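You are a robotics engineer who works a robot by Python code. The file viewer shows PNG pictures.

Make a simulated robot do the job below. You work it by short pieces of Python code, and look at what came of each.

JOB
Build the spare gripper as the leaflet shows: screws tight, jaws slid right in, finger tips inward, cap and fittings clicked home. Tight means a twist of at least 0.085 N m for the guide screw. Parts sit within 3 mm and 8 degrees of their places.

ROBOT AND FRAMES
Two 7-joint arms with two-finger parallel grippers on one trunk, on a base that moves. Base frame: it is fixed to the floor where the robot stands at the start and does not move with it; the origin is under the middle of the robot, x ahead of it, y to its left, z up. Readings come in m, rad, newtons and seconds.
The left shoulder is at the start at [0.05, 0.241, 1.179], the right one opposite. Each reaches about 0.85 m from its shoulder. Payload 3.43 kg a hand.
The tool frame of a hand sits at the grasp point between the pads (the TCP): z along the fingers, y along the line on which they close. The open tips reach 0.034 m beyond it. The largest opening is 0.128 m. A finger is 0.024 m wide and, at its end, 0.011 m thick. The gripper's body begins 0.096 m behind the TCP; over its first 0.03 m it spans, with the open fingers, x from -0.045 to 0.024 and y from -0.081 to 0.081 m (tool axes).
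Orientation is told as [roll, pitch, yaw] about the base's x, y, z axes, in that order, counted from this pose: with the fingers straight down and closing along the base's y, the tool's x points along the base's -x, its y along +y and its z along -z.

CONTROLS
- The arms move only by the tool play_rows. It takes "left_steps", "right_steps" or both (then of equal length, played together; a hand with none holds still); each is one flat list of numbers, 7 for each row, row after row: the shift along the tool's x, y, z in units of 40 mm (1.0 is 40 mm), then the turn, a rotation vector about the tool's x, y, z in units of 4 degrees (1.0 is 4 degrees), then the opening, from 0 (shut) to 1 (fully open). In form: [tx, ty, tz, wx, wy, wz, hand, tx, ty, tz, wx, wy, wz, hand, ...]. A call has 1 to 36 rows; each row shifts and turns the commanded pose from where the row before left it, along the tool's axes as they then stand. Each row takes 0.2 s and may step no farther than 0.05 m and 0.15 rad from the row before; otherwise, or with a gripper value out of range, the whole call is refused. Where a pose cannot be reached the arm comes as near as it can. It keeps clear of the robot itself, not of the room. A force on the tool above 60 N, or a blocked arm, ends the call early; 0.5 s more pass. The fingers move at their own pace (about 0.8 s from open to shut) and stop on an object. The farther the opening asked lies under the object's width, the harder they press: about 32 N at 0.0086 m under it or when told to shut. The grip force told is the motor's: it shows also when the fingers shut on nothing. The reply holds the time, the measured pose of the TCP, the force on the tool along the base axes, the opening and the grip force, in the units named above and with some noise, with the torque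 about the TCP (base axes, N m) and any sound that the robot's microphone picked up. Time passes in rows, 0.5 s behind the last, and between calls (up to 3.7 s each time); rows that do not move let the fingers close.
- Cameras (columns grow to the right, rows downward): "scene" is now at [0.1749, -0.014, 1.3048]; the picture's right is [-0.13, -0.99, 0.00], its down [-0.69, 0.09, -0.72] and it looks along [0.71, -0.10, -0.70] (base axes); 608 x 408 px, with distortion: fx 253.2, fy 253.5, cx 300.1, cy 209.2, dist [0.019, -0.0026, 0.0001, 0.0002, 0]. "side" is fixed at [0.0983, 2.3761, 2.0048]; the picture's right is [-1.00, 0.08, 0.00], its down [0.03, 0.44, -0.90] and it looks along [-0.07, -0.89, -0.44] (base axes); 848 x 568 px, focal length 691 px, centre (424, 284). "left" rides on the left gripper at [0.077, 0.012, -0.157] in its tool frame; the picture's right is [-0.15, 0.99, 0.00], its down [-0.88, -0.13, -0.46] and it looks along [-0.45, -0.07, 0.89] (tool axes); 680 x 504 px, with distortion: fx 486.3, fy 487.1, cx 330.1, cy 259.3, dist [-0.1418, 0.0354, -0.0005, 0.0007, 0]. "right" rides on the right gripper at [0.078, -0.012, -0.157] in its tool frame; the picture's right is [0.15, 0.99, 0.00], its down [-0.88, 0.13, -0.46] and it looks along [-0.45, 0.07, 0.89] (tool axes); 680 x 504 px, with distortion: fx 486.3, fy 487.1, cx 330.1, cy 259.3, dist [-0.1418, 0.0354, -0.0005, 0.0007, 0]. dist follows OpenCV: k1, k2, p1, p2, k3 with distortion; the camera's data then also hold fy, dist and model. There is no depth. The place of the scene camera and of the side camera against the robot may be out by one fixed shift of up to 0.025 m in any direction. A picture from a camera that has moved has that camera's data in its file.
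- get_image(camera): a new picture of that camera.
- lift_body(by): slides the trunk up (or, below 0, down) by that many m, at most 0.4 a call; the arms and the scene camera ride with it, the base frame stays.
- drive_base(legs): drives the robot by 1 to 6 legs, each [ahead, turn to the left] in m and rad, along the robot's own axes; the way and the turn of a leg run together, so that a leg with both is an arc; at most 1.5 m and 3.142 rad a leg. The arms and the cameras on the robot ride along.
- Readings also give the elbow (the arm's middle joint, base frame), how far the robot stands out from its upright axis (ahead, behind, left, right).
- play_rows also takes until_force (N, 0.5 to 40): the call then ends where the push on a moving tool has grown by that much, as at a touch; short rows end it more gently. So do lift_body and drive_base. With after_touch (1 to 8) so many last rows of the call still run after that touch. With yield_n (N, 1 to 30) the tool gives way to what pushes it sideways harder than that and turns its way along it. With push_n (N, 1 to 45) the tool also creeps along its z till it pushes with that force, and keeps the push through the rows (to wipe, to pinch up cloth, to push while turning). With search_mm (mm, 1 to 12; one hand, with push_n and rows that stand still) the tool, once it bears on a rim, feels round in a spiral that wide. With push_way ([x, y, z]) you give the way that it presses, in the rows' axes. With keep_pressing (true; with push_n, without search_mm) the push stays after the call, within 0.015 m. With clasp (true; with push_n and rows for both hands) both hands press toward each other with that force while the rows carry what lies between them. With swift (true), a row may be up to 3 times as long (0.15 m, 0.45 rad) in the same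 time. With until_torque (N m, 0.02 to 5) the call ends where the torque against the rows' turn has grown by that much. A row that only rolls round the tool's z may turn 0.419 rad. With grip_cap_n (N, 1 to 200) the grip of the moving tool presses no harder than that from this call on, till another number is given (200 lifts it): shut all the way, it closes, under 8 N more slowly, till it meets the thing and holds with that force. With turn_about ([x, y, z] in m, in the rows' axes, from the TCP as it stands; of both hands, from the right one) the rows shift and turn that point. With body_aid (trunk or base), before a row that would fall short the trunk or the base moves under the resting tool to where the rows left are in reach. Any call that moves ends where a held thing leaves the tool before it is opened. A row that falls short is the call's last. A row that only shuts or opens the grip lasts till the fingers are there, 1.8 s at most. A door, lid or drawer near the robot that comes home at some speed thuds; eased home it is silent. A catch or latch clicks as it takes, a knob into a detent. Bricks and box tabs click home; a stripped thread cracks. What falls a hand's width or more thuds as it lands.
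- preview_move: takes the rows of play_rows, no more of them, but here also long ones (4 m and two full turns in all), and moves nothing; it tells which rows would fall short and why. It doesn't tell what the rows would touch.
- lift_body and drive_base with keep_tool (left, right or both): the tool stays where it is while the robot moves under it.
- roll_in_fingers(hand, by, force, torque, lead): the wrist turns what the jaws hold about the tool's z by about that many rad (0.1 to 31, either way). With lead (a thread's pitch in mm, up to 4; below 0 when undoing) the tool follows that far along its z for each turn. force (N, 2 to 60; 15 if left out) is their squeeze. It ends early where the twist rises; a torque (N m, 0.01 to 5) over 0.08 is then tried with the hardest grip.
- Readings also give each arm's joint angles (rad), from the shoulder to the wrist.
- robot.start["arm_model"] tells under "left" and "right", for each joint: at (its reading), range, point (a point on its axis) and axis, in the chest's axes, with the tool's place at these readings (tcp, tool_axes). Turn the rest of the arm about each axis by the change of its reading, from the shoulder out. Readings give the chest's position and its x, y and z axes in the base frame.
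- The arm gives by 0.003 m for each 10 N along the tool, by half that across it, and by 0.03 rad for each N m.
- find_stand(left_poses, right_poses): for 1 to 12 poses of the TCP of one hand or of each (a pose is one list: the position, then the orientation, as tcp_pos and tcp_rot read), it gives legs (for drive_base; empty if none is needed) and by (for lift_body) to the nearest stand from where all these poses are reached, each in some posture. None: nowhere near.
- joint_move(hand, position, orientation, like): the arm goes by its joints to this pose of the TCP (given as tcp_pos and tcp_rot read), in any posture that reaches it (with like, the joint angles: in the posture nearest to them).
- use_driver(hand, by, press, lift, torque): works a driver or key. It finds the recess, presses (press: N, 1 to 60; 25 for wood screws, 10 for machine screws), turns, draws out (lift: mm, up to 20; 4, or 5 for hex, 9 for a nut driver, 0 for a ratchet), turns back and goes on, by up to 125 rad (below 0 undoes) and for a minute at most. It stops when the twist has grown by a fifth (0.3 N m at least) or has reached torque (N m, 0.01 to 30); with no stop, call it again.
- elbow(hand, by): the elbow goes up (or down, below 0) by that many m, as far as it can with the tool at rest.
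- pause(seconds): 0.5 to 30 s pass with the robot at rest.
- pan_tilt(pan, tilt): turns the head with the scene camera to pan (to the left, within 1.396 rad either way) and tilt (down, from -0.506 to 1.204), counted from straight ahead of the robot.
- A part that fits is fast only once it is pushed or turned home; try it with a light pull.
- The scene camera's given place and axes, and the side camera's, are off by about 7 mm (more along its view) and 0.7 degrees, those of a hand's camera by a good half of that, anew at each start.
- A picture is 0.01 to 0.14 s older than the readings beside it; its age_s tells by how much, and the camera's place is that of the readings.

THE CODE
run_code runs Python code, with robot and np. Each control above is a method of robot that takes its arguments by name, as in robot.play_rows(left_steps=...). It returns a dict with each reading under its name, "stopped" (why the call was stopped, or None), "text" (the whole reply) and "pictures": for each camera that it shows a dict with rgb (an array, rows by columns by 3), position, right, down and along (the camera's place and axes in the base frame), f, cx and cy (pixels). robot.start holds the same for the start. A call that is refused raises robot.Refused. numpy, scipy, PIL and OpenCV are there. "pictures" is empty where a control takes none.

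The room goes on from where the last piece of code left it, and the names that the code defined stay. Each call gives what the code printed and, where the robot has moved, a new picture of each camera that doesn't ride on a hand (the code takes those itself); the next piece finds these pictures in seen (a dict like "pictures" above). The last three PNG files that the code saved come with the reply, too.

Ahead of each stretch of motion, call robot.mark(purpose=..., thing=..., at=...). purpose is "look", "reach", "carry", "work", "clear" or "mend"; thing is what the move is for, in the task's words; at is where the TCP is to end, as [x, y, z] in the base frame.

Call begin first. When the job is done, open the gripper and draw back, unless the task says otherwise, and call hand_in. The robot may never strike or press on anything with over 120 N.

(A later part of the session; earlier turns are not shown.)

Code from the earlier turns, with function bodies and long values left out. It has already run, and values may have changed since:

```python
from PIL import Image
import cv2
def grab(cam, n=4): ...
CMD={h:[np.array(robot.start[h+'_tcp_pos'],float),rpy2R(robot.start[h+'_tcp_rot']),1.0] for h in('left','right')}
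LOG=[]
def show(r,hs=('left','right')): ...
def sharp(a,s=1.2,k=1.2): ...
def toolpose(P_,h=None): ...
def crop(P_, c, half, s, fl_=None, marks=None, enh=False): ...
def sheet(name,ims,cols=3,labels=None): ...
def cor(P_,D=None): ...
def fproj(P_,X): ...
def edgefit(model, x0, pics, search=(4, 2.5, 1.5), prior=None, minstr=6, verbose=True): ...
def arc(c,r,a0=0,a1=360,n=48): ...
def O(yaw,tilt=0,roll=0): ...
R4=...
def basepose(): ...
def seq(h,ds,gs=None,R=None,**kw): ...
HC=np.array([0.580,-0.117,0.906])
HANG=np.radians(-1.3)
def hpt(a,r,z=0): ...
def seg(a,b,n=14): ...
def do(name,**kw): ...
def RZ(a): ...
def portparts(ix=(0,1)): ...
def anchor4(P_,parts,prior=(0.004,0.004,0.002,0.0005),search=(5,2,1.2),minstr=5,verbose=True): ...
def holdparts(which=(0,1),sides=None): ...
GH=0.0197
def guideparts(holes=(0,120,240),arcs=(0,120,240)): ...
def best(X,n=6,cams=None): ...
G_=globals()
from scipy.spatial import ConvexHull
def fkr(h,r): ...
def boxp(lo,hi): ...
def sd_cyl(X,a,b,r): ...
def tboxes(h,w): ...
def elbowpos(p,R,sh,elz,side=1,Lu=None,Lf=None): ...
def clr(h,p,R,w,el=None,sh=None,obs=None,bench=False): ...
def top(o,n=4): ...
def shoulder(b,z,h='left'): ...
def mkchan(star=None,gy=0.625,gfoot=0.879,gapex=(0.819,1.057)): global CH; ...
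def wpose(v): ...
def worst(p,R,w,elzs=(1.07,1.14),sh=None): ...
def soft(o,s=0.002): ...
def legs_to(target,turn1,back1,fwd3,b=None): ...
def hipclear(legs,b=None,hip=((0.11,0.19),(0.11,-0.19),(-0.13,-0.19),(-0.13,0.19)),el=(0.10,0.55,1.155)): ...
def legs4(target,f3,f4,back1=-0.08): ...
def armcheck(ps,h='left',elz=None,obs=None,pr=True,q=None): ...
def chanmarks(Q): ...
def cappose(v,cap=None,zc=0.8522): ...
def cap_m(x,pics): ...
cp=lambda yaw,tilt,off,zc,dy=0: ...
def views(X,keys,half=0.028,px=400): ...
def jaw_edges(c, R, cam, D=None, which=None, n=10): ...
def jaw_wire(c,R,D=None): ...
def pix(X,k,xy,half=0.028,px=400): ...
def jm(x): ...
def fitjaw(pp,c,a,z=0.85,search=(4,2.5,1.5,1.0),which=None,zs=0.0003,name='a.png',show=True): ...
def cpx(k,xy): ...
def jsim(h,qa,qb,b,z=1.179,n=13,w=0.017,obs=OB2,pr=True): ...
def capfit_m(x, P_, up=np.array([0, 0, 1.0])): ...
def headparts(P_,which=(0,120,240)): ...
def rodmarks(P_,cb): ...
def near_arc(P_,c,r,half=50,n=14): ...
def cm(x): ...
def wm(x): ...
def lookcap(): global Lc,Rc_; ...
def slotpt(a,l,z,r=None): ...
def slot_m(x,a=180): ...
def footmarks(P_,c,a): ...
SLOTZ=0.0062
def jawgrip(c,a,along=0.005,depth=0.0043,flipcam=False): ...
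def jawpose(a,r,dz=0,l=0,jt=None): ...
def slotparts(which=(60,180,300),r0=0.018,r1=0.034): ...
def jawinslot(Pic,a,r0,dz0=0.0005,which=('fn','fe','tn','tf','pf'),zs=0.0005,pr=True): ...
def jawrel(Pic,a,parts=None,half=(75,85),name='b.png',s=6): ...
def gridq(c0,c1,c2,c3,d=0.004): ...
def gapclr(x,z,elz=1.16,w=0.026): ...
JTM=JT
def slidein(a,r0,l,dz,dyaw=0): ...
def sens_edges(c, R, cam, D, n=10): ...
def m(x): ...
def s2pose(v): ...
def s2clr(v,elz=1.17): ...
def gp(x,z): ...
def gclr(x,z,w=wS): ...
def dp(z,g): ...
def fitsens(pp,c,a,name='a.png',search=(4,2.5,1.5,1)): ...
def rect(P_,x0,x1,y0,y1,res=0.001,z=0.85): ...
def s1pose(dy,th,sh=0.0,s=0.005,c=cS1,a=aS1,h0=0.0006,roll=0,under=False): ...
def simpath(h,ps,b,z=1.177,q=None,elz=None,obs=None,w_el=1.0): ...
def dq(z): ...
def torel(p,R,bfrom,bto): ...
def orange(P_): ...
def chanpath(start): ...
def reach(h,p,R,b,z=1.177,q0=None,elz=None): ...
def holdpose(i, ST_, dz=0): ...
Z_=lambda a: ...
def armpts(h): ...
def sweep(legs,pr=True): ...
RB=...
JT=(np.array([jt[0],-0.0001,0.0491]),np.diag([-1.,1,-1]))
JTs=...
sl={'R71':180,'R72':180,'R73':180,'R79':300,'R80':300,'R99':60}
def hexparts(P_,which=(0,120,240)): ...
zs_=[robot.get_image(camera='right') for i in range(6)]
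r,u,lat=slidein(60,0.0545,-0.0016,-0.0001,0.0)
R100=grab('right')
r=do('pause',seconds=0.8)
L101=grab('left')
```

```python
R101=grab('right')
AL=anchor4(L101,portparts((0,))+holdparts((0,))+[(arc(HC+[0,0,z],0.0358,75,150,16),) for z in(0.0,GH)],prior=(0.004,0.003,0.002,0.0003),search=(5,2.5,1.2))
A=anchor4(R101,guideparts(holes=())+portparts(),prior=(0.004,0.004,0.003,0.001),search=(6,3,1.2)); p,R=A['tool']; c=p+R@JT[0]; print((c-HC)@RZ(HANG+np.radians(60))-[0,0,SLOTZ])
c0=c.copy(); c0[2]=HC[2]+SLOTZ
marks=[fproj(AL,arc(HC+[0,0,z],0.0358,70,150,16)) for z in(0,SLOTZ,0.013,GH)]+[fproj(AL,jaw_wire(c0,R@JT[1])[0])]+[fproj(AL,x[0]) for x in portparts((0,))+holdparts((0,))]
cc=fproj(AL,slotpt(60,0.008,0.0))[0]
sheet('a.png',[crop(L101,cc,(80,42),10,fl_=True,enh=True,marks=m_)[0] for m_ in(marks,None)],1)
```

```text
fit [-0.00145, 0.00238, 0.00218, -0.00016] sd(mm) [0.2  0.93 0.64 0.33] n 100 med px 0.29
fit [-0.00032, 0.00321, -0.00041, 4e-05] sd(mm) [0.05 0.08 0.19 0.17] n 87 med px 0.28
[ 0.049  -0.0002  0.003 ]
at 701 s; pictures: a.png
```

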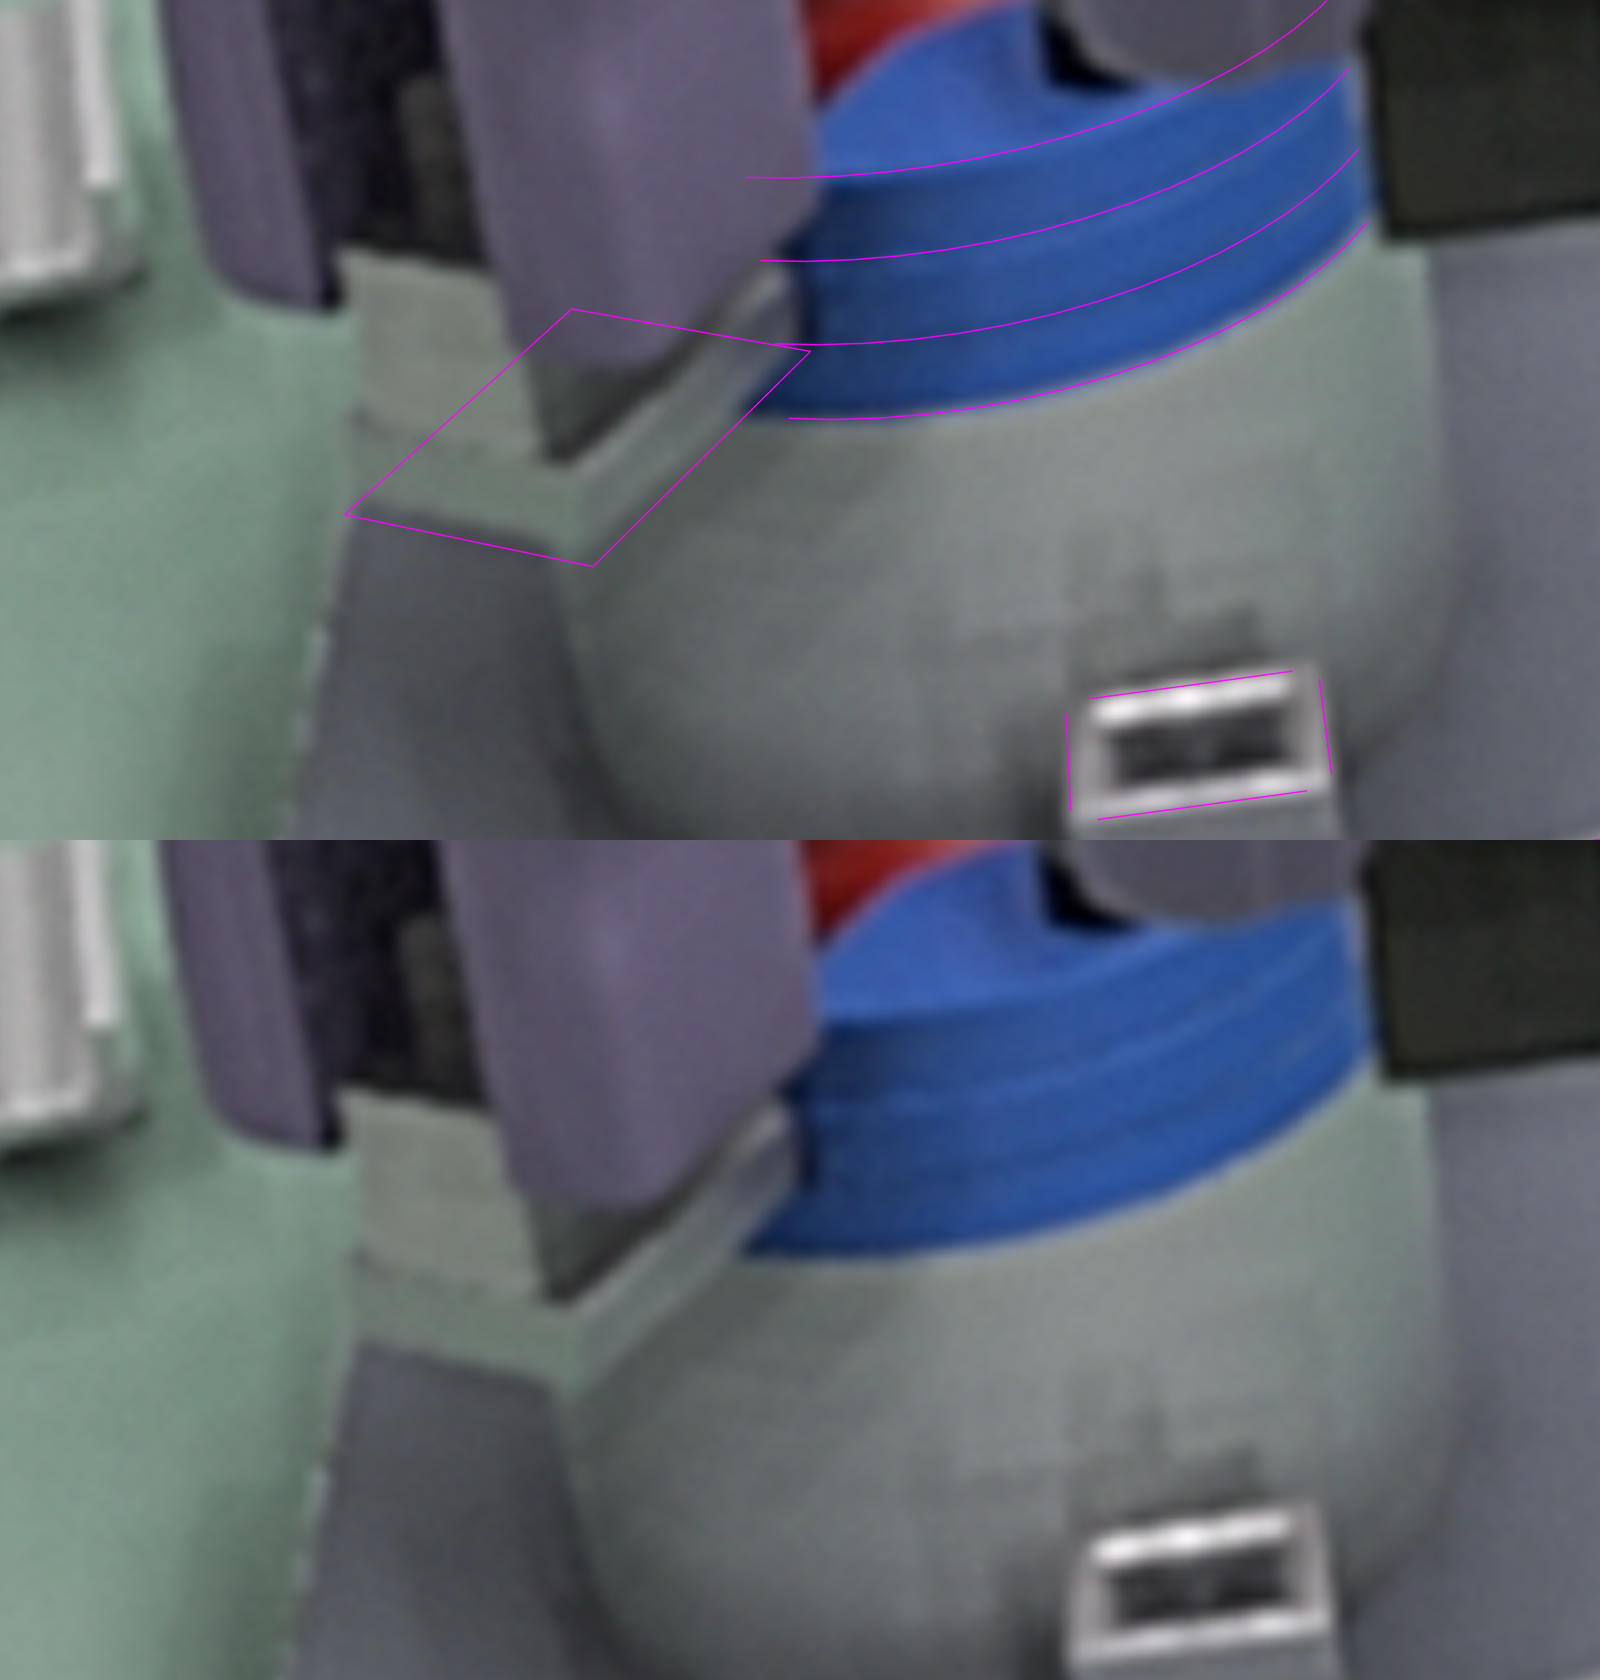

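```python
T=0.0499-0.0256-0.0012
dz=np.array([0,0,-0.0019])
ds=[dz*0.3,dz*0.6,dz*0.85,dz,dz-u*0.001,dz-u*0.0025]+[dz-u*s for s in(0.0045,0.008,0.012,0.016,0.0195,T-0.0015,T,T+0.0012,T+0.0022,T+0.0028,T+0.0028,T+0.0028)]
Rn=CMD['right'][1].copy()
robot.mark(purpose='work',thing='jaw',at=(CMD['right'][0]+dz-u*T).tolist())
r=seq('right',ds,until_force=5); CMD['right'][1]=Rn
R102=grab('right')
A,loc=jawrel(R102,60)
```

```text
right pos [ 0.5949 -0.0906  0.9609] rpy [-0.1 -0.2 58.7] err mm [ 2.3  1.  -0.3] F [2.5, 1.5, 0.0] T [0.09, -0.07, 0.03] w 0.0131 gf 32.3
  t 705.1 stopped: stopped in row 16 (right hand): the force on the tool changed by as much as was asked; the commanded pose now lies on the row's line, as far along as the tool got | base [0.2348, -0.2985, 0.318] chest z 1.1801 ["right joints allow a turn about the tool's z of: [5.411, -0.524]", 'stops so far: 3', "stopped in row 16 (right hand): the force on the tool changed by as much as was asked; the commanded pose now lies on the row's line, as far along as the tool got"]
fit [0.00027, 0.00244, -0.00292, 0.00075] sd(mm) [0.07 0.06 0.21 0.16] n 86 med px 0.29
r,l,dz mm [24.71 -0.8   1.39] rpy [-0.14 -0.14 58.26]
at 705 s; pictures: scene, side, b.png
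```

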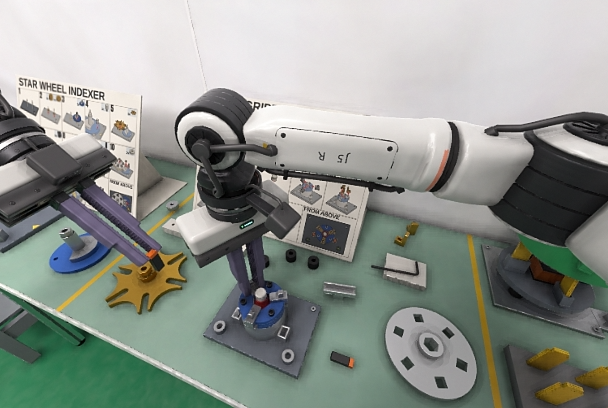

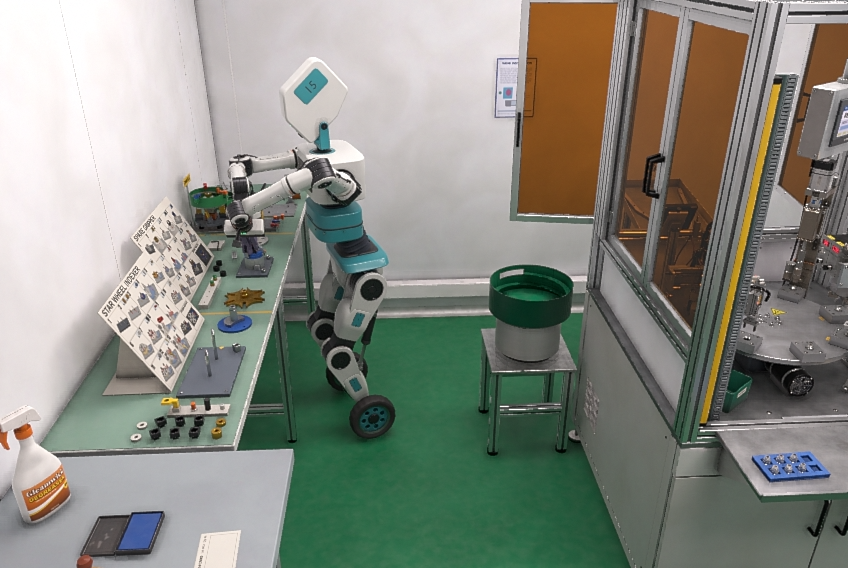

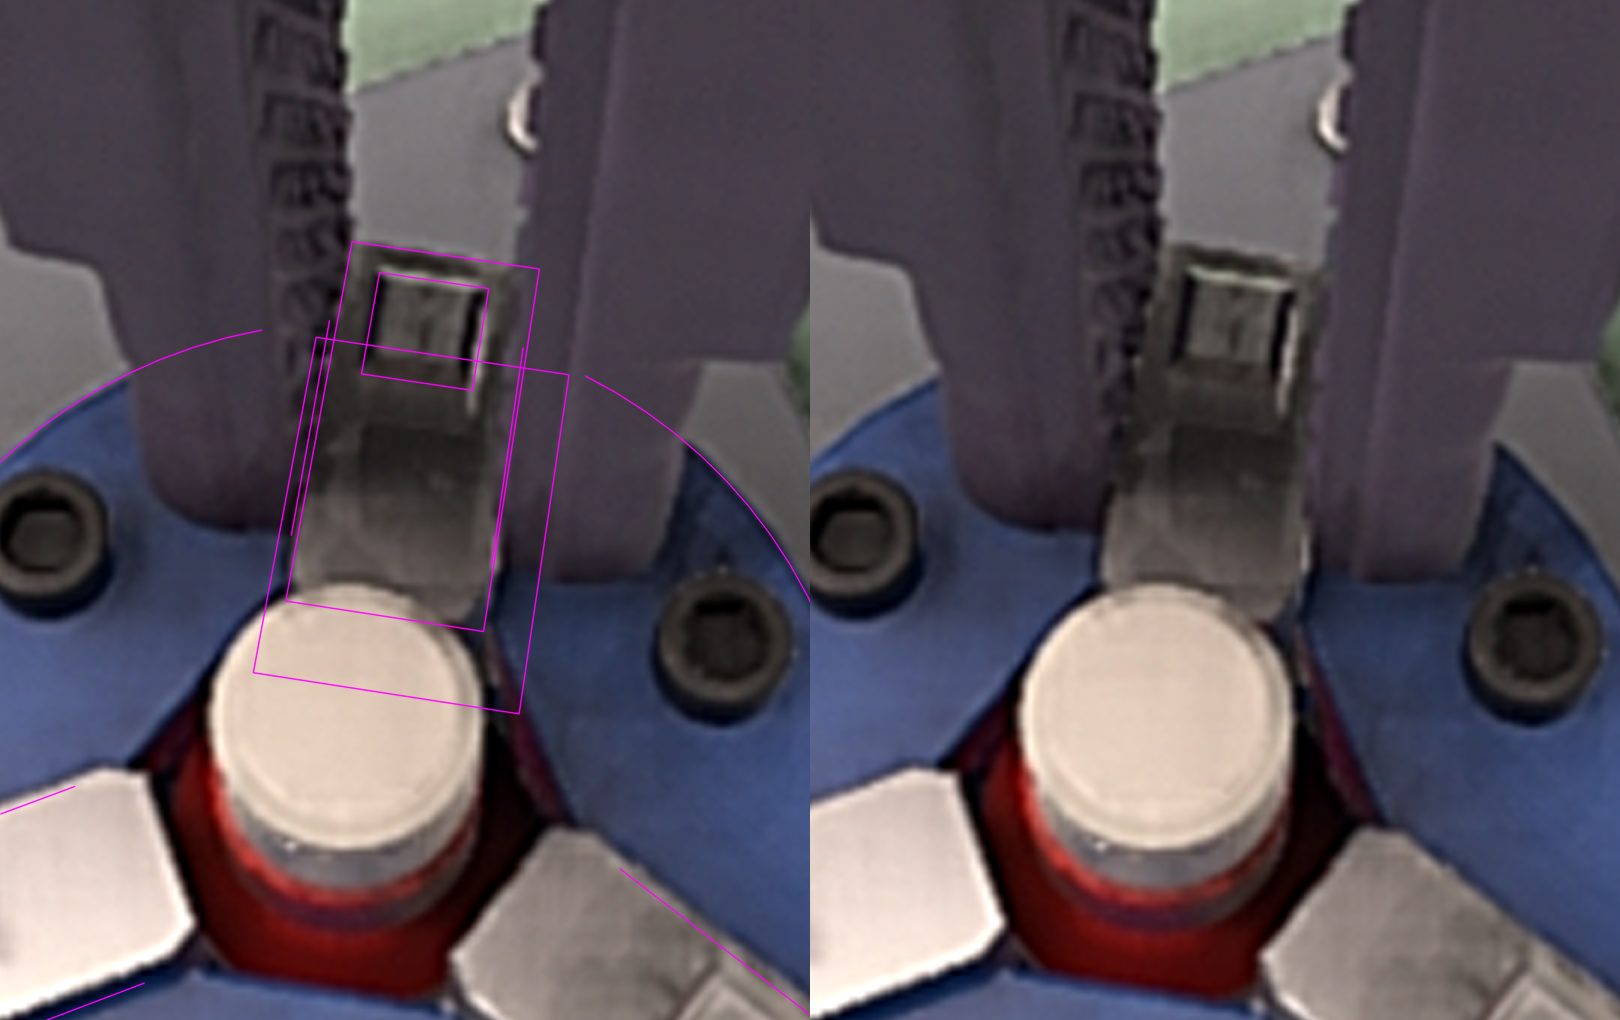

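```python
XC=np.array([0.906,-0.352,0.865]); XB=np.array([0.858,-0.331,0.865]); XA=np.array([0.688,-0.761,0.865])
ims=views(XC,['R95','R96','R98','L6'],half=0.028)+views(XB,['R95','R96','R98','L4'],half=0.028)+views(XA,['R4','R4b'],half=0.03)+views(XB,['L3','S92'],half=0.035)
sheet('a.png',ims,4,['C R95','C R96','C R98','C L6','B R95','B R96','B R98','B L4','A R4','A R4b','B L3','B S92'])
# leaflet's picture of step 10 and the finished gripper
def leafview(Pic,y0,y1,s0,s1,res=0.00012):
    Q=cor(Pic); ys=np.arange(y1,y0,-res); ss=np.arange(s1,s0,-res); Sg,Yg=np.meshgrid(ss,ys,indexing='ij')
    X=np.c_[(0.766+0.027*(Yg-0.18)+0.006+0.49*Sg).ravel(),Yg.ravel(),(0.85+0.872*Sg).ravel()]
    q=fproj(Q,X).reshape(*Sg.shape,2).astype(np.float32); return cv2.remap(sharp(Pic['rgb']),q[...,0],q[...,1],cv2.INTER_CUBIC)
print(best(np.array([0.78,-0.06,0.89]),8),best(np.array([0.78,-0.18,0.89]),8))
ks=[k for _,k in best(np.array([0.78,-0.06,0.89]),12)]
sheet('b.png',[leafview(G_[k],-0.24,0.0,0.0,0.11,0.00015) for k in(ks[0],'R79')],1)
```

```text
[(0.65, 'L53'), (0.65, 'R25'), (0.65, 'R26'), (0.65, 'R99'), (0.66, 'L56'), (0.66, 'L57'), (0.66, 'R100'), (0.66, 'R101')] [(0.67, 'L50'), (0.67, 'L52'), (0.67, 'R79'), (0.7, 'R57'), (0.7, 'R80'), (0.72, 'L38'), (0.73, 'R24'), (0.75, 'L37')]
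at 705 s; pictures: a.png, b.png
```

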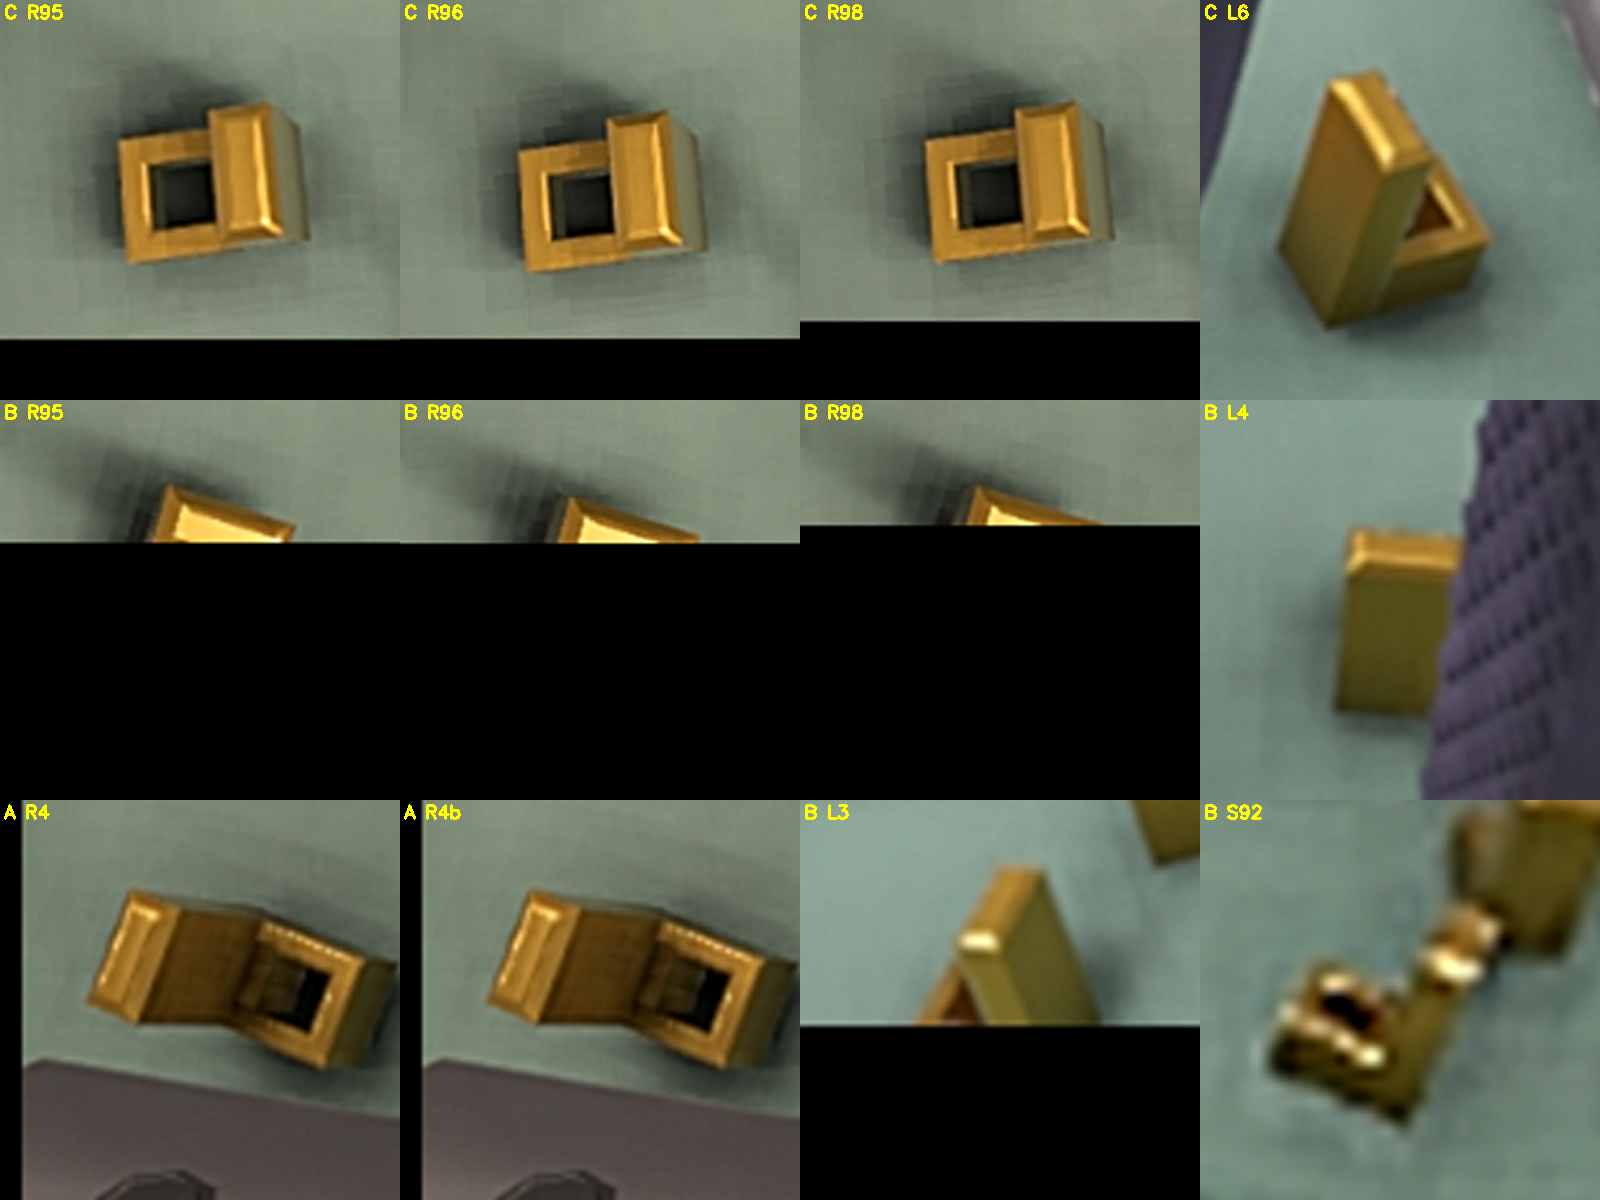

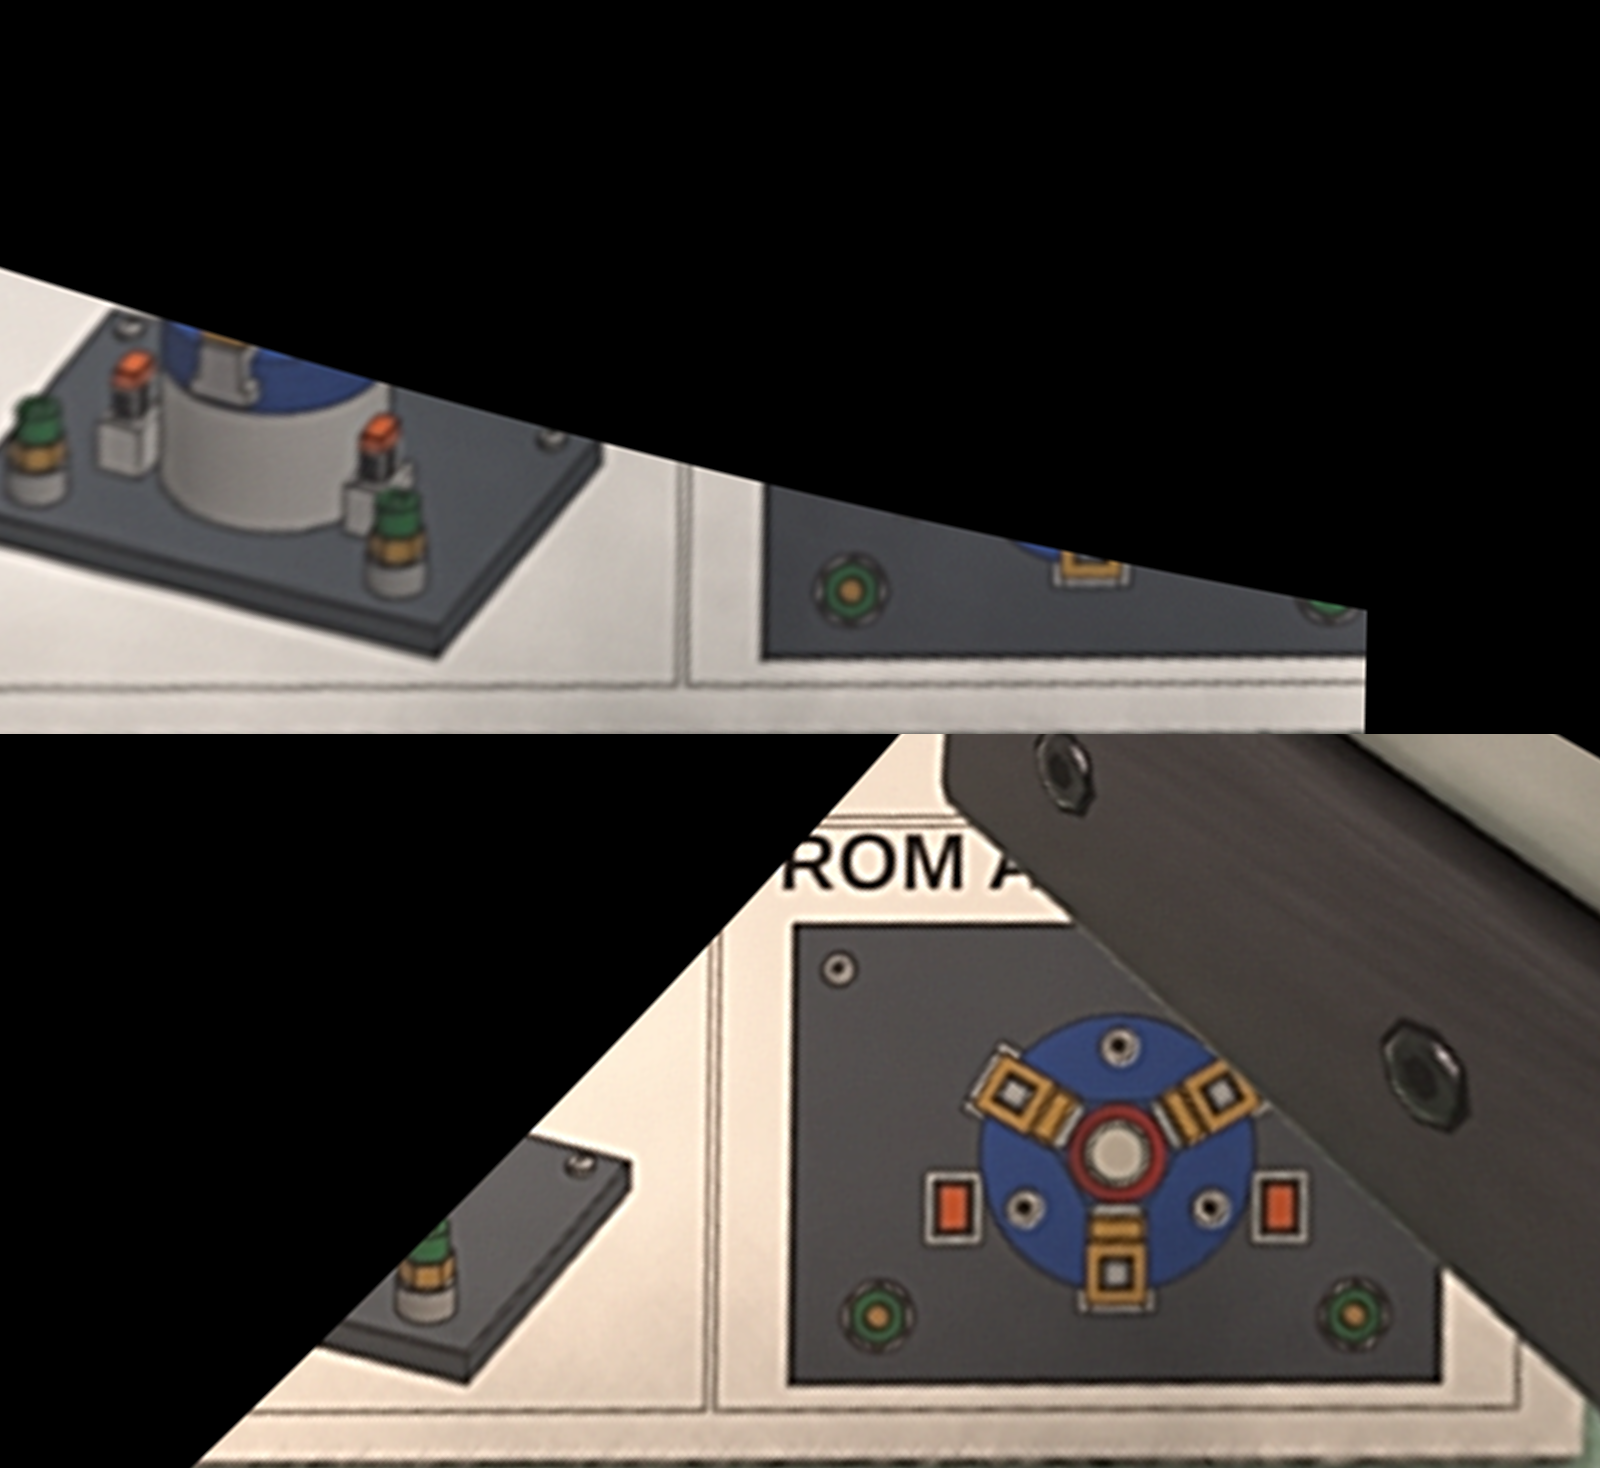

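```python
def jawfit_slot(Pic,a,name=None,parts=None):
    A=anchor4(Pic,parts or guideparts(holes=())+portparts(),prior=(0.004,0.004,0.002,0.001),search=(6,3,1.2),verbose=False)
    Rj=RZ(HANG+np.radians(a))
    m=lambda x:[(e,) for e in jaw_edges(HC+Rj@[x[0],x[1],0]+[0,0,SLOTZ],Rj,A['position'],which=('tn','tf','to','ti','pf','pe'))]
    x=edgefit(m,[0.0262,0],[A],search=(3,2,1.2),verbose=False); c=HC+Rj@[x[0],x[1],0]+[0,0,SLOTZ]
    hf=0.024*Pic['f']/np.linalg.norm(A['position']-c)
    im=crop(Pic,fproj(A,c+[0,0,0.02])[0],hf,265/hf,enh=True,marks=[fproj(A,e) for e in jaw_wire(c,Rj)[1:]]+[fproj(A,arc(HC+[0,0,GH],0.0358,a-70,a+70,20))])[0][:528,:528]
    return x,im
ims=[]
for k,a in(('R79',180),('R81',180),('R81',300),('R99',180),('R99',300),('R74',180)):
    x,im=jawfit_slot(G_[k],a); print(k,a,(x*1e3).round(2)); ims.append(im)
sheet('a.png',ims,3)
```

```text
R79 180 [25.65  0.36]
R81 180 [26.15  0.57]
R81 300 [26.27  0.73]
R99 180 [26.75  0.24]
R99 300 [25.96  0.64]
R74 180 [26.02  0.2 ]
at 705 s; pictures: a.png
```

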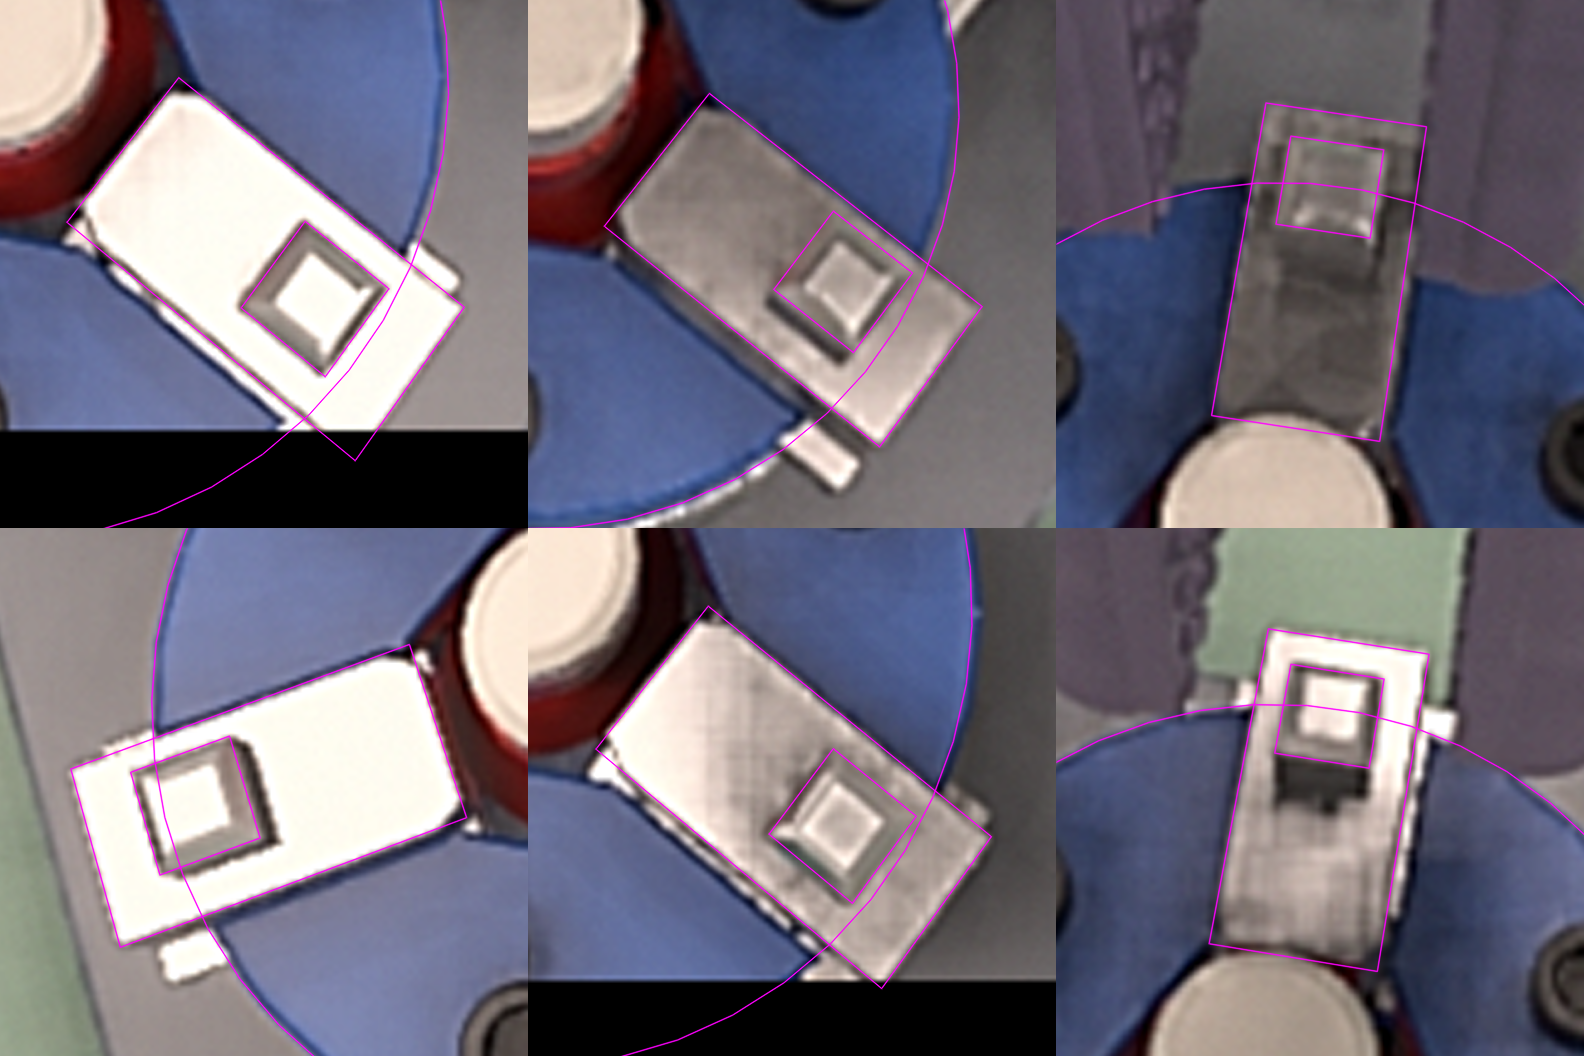

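```python
FD=np.array([0.0149,0.0079,0.0079,0.0157,0.010,0.036,0.0042])  # inner end, upright's outer face, outer end, width, base height, top, hole half
def inhull(pts,H):
    return (pts@H.equations[:,:2].T+H.equations[:,2]).max(1)<-1e-9
def fing_edges(c,R,cam,D=None,n=10,hole=True):
    xi,xu,xo,W,Hb,Ht,hh=FD if D is None else D; v=(cam-c)@R
    B=[(np.array([-xi,-W/2,0]),np.array([-xu,W/2,Ht-0.0013])),(np.array([-xu,-W/2,0]),np.array([xo,W/2,Hb]))]
    def pj(X): X=np.atleast_2d(X); return (X[:,:2]-v[:2])/(v[2]-X[:,2:3])
    Hs=[ConvexHull(pj(boxp(lo+1e-4,hi-1e-4))) for lo,hi in B]; out=[]
    for bi,(lo,hi) in enumerate(B):
        vis={(ax,s):(v[ax]>hi[ax] if s>0 else v[ax]<lo[ax]) for ax in range(3) for s in(-1,1)}
        for ax in range(3):
            a1,a2=[k for k in range(3) if k!=ax]
            for s1 in(-1,1):
                for s2 in(-1,1):
                    if vis[a1,s1]==vis[a2,s2]: continue
                    a=np.zeros(3); a[a1]=hi[a1] if s1>0 else lo[a1]; a[a2]=hi[a2] if s2>0 else lo[a2]; b=a.copy(); a[ax]=lo[ax]+0.0012; b[ax]=hi[ax]-0.0012
                    if bi==1 and a[0]==-xu and b[0]==-xu: continue
                    if bi==0 and a[0]==-xu and b[0]==-xu:
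                        if ax==2: a[2]=Hb+0.001
                        elif a[2]==0: continue
                    out.append((bi,seg(a,b,n)))
    res=[]
    for bi,P_ in out:
        hid=inhull(pj(P_),Hs[1-bi]) if bi==1 else np.zeros(len(P_),bool)
        res.append((c+P_@R.T,hid))
    if hole:
        for a,b in(((hh,-hh+0.001),(hh,hh-0.001)),((-hh+0.001,hh),(hh-0.001,hh)),((-hh+0.001,-hh),(hh-0.001,-hh))):
            P_=seg(a+(Hb-0.0012,),b+(Hb-0.0012,),6); res.append((c+P_@R.T,inhull(pj(P_),Hs[0])))
    return res
def fing_wire(c,R,D=None):
    xi,xu,xo,W,Hb,Ht,hh=FD if D is None else D; out=[]
    for x0,x1,w,z in((-xi,xo,W,0),(-xu,xo,W,Hb),(-xi,-xu,W,Ht-0.0013),(-hh,hh,2*hh,Hb-0.0012)):
        out.append(c+np.array([(x0,-w/2,z),(x1,-w/2,z),(x1,w/2,z),(x0,w/2,z),(x0,-w/2,z)])@R.T)
    return out
def fing_model(pp,poses,Df,hole=True):
    # fix the set of visible edges at the start poses
    sel=[[(j,~h) for j,(e,h) in enumerate(fing_edges(*poses[i],P_['position'],hole=hole)) if (~h).sum()>=3] for i,P_ in enumerate(pp)]
    cams=[(P_['position']-poses[i][0])@poses[i][1] for i,P_ in enumerate(pp)]
    def m(x):
        out=[]
        for i,P_ in enumerate(pp):
            c,R,D=Df(x,i); E=fing_edges(c,R,c+R@cams[i],D,hole=hole); out+=[(E[j][0][k],[i]) for j,k in sel[i]]
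        return out
    return m
keys=['R95','R96','R98','L6','R4']; pp=[cor(G_[k]) for k in keys]
st=[(0.910,-0.3515,8)]*4+[(0.695,-0.7635,-22)]
x0=list(FD)+sum([[a,b,np.radians(c_)/10] for a,b,c_ in st],[])
Df=lambda x,i:(np.array([x[7+3*i],x[8+3*i],0.85]),RZ(x[9+3*i]*10),x[:7])
ims=[]
for it in range(2):
    m=fing_model(pp,[Df(x0,i)[:2] for i in range(5)],Df)
    x0=edgefit(m,x0,pp,search=(5,3,2,1.2) if it==0 else (2,1.2),prior=[0.001]*4+[0.002,0.003,0.0005]+[0.02]*15,minstr=5)
print(x0[:7].round(4))
for i,P_ in enumerate(pp):
    c,R,D=Df(x0,i); print(keys[i],c.round(4),np.degrees(x0[9+3*i]*10).round(1)); hf=0.028*P_['f']/np.linalg.norm(P_['position']-c)
    ims.append(crop(P_,fproj(P_,c+R@[-0.005,0,0.016])[0],hf,265/hf,enh=True,marks=[fproj(P_,e[0]) for e in m(x0) if e[1]==[i]])[0][:528,:528])
sheet('a.png',ims,3); XF=x0.copy()
```

```text
fit [0.01544, 0.00788, 0.00757, 0.01526, 0.01142, 0.03519, 0.00426, 0.90939, -0.35285, 0.02002, 0.90941, -0.35165, 0.01945, 0.90859, -0.35294, 0.01944, 0.90957, -0.35128, 0.0203, 0.69364, -0.76197, -0.05779] sd(mm) [0.07 0.08 0.06 0.04 0.25 0.21 0.03 0.07 0.03 0.43 0.07 0.03 0.33 0.07 0.03 0.41 0.11 0.11 0.86 0.18 0.12 1.13] n 452 med px 0.17
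fit [0.01541, 0.00786, 0.00757, 0.01525, 0.01154, 0.03519, 0.00426, 0.90937, -0.35286, 0.02007, 0.90938, -0.35165, 0.01946, 0.90857, -0.35294, 0.01956, 0.90954, -0.35129, 0.02044, 0.69382, -0.76198, -0.05819] sd(mm) [0.07 0.08 0.06 0.04 0.24 0.21 0.03 0.07 0.03 0.44 0.07 0.03 0.33 0.07 0.03 0.41 0.11 0.11 0.87 0.15 0.11 1.11] n 457 med px 0.17
[0.0154 0.0079 0.0076 0.0153 0.0115 0.0352 0.0043]
R95 [ 0.9094 -0.3529  0.85  ] 11.5
R96 [ 0.9094 -0.3516  0.85  ] 11.2
R98 [ 0.9086 -0.3529  0.85  ] 11.2
L6 [ 0.9095 -0.3513  0.85  ] 11.7
R4 [ 0.6938 -0.762   0.85  ] -33.3
at 705 s; pictures: a.png
```

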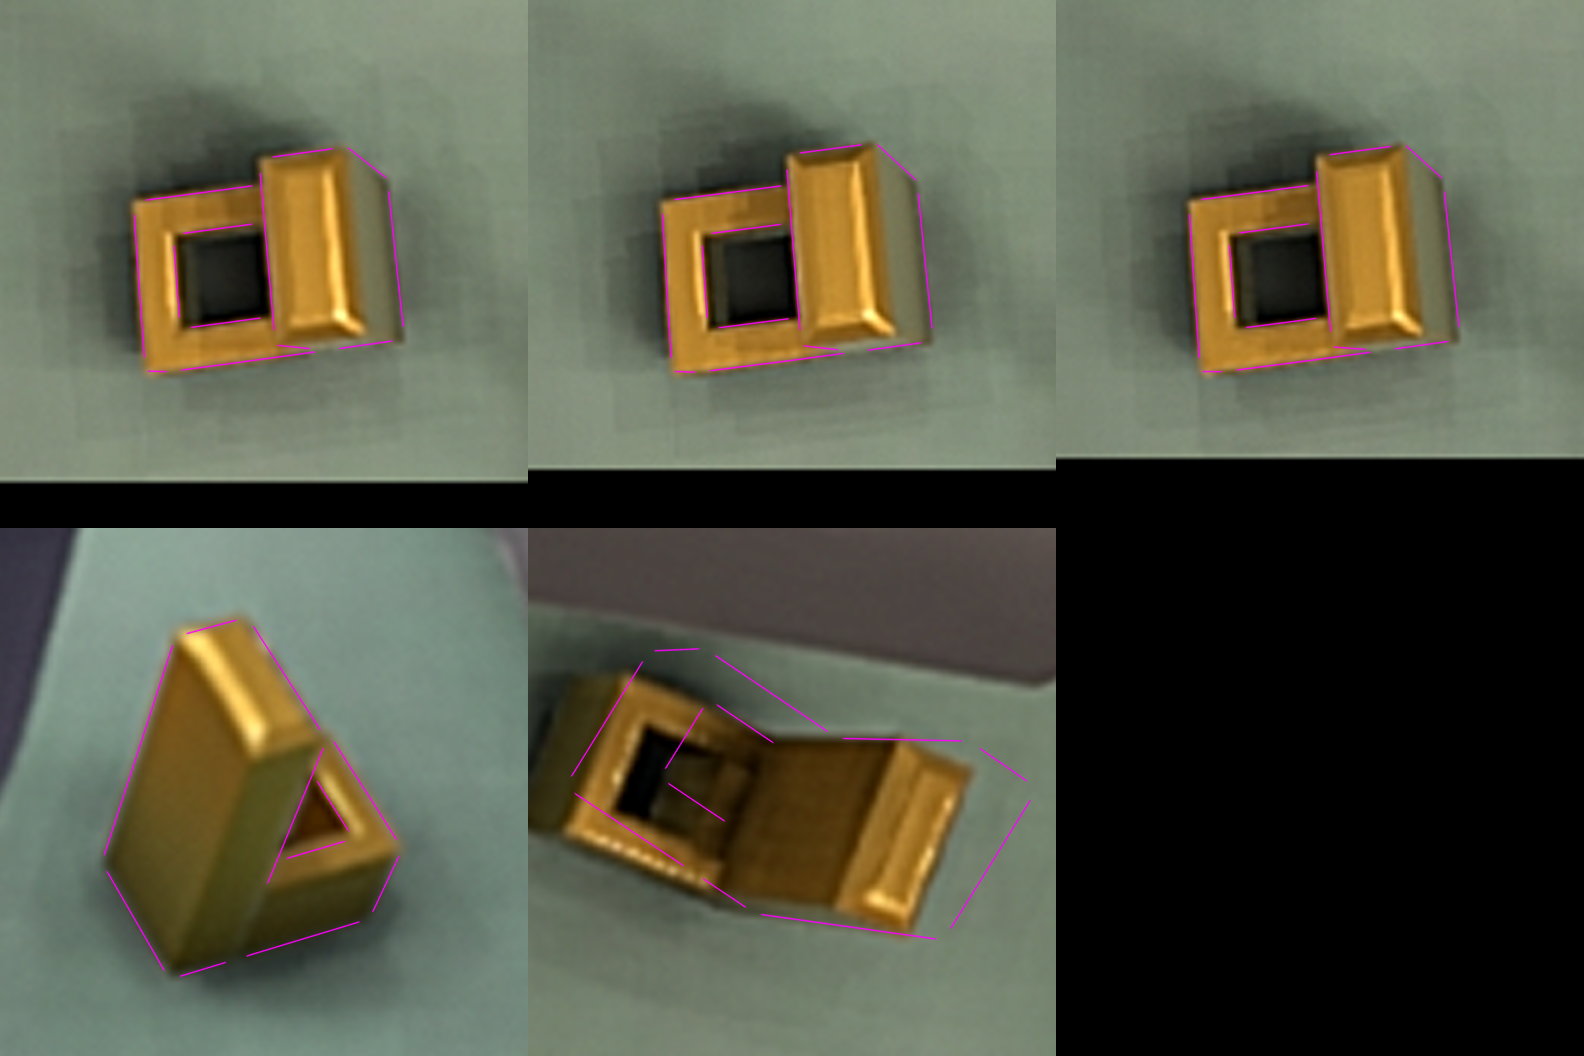

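```python
FD=np.array([0.0154,0.0079,0.0076,0.0153,0.0112,0.0352,0.00426])
def fitfing(pp,c,a,z=0.85,zs=0.0002,search=(4,2.5,1.5,1),name='a.png',hole=True,show=True,R0=None):
    Df=lambda x,i:(np.array(x[:3]),RZ(x[3]*10) if R0 is None else RZ(x[3]*10)@R0,FD); x=np.array([c[0],c[1],z,np.radians(a)/10])
    for it in range(2):
        m=fing_model(pp,[Df(x,i)[:2] for i in range(len(pp))],Df,hole); x[2]=z
        x=edgefit(m,x,pp,search=search if it==0 else (1.5,1),prior=[1,1,zs,1],minstr=5,verbose=it==1)
    ims=[]
    for i,P_ in enumerate(pp):
        c,R,D=Df(x,i); hf=0.03*P_['f']/np.linalg.norm(P_['position']-c)
        ims.append(crop(P_,fproj(P_,c+R@[-0.005,0,0.016])[0],hf,265/hf,enh=True,marks=[fproj(P_,e[0]) for e in m(x) if e[1]==[i]])[0][:528,:528])
    if show: sheet(name,ims,min(3,len(ims)))
    print('finger',x[:3].round(4),np.degrees(x[3]*10).round(1)); return x[:3].copy(),np.degrees(x[3]*10),ims
cA,aA,i1=fitfing([cor(R4)],[0.701,-0.7648],-25,show=False)
cB,aB,i2=fitfing([cor(G_[k]) for k in('L3','L4','R95','R96','R92')],[0.857,-0.3265],80,show=False,hole=False)
cC,aC=np.array([0.9092,-0.3522,0.85]),11.3
sheet('a.png',i1+i2,3)
def finggrip(c,a,xg=-0.0115,depth=0.016,tilt=0):
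    R=O(a,tilt); return np.array(c)+RZ(np.radians(a))@[xg,0,0]+[0,0,FD[5]-depth]-R[:,2]*0.034,R
def fingpts(c,a): 
    R=RZ(np.radians(a)); return np.vstack([c+np.array([[x,y,z] for x in np.linspace(x0,x1,4) for y in np.linspace(-0.0077,0.0077,5) for z in np.linspace(0,h,8)])@R.T for x0,x1,h in((-0.0154,-0.0079,0.0352),(-0.0079,0.0076,0.0112))])
RB['fingB']=fingpts(cB,aB); RB['fingC']=fingpts(cC,aC)
shR=shoulder(basepose(),1.178,'right')
for nm,c,a in(('C',cC,aC),('B',cB,aB),('A',cA,aA)):
    for xg in(-0.0115,-0.008,-0.015):
        p,R=finggrip(c,a,xg); ob_={k:v for k,v in RB.items() if k!='fing'+nm}
        wc,el=elbowpos(p,R,shR,1.15,side=-1); print(nm,xg,p.round(4),top(clr('right',p,R,0.028,el,shR,obs=ob_),4))
    print('   ',reach('right',p,R,basepose()))
```

```text
fit [0.70146, -0.76449, 0.84995, -0.05667] sd(mm) [0.18 0.08 0.22 0.94] n 42 med px 0.21
finger [ 0.7015 -0.7645  0.8499] -32.5
fit [0.85914, -0.32597, 0.85036, 0.12319] sd(mm) [0.11 0.05 0.18 0.77] n 109 med px 0.28
finger [ 0.8591 -0.326   0.8504] 70.6
C -0.0115 [ 0.8979 -0.3545  0.9032] [('motor/wall', 2.3), ('wrist/wall', 3.0), ('body/wall', 14.1), ('tip+/fingB', 16.6)]
C -0.008 [ 0.9014 -0.3538  0.9032] [('motor/wall', -1.2), ('wrist/wall', -0.3), ('body/wall', 10.6), ('flange/wall', 13.3)]
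C -0.015 [ 0.8945 -0.3551  0.9032] [('motor/wall', 5.7), ('wrist/wall', 6.2), ('tip+/fingB', 14.1), ('body/wall', 17.5)]
    (np.float64(0.0), [1.4, 0.49, -1.33, 0.95, -1.79, 1.61, -2.58], [0.663, -0.546, 1.132], 0.561)
B -0.0115 [ 0.8553 -0.3368  0.9036] [('tip-/fingC', 12.8), ('fin-/fingC', 15.0), ('tip+/keyblock', 16.8), ('body/wall', 29.0)]
B -0.008 [ 0.8565 -0.3335  0.9036] [('tip-/fingC', 12.8), ('fin-/fingC', 15.0), ('tip+/keyblock', 18.1), ('body/wall', 27.9)]
B -0.015 [ 0.8541 -0.3401  0.9036] [('tip-/fingC', 12.8), ('fin-/fingC', 15.0), ('tip+/keyblock', 15.7), ('body/wall', 30.1)]
    (np.float64(0.0), [1.22, 0.51, -1.06, 1.19, -1.98, 1.76, 2.79], [0.652, -0.557, 1.091], 0.527)
A -0.0115 [ 0.6918 -0.7583  0.9031] [('body/chute', 45.0), ('body/post', 53.1), ('motor/chute', 69.4), ('fin+/chute', 74.4)]
A -0.008 [ 0.6947 -0.7602  0.9031] [('body/chute', 42.6), ('body/post', 51.6), ('motor/chute', 68.7), ('fin+/chute', 72.2)]
A -0.015 [ 0.6888 -0.7564  0.9031] [('body/chute', 47.2), ('body/post', 54.7), ('motor/chute', 70.3), ('fin+/chute', 76.8)]
    (np.float64(0.0), [0.66, 1.88, -1.02, 1.79, -1.39, 1.2, -2.31], [0.413, -0.81, 1.246], 0.414)
at 705 s; pictures: a.png
```

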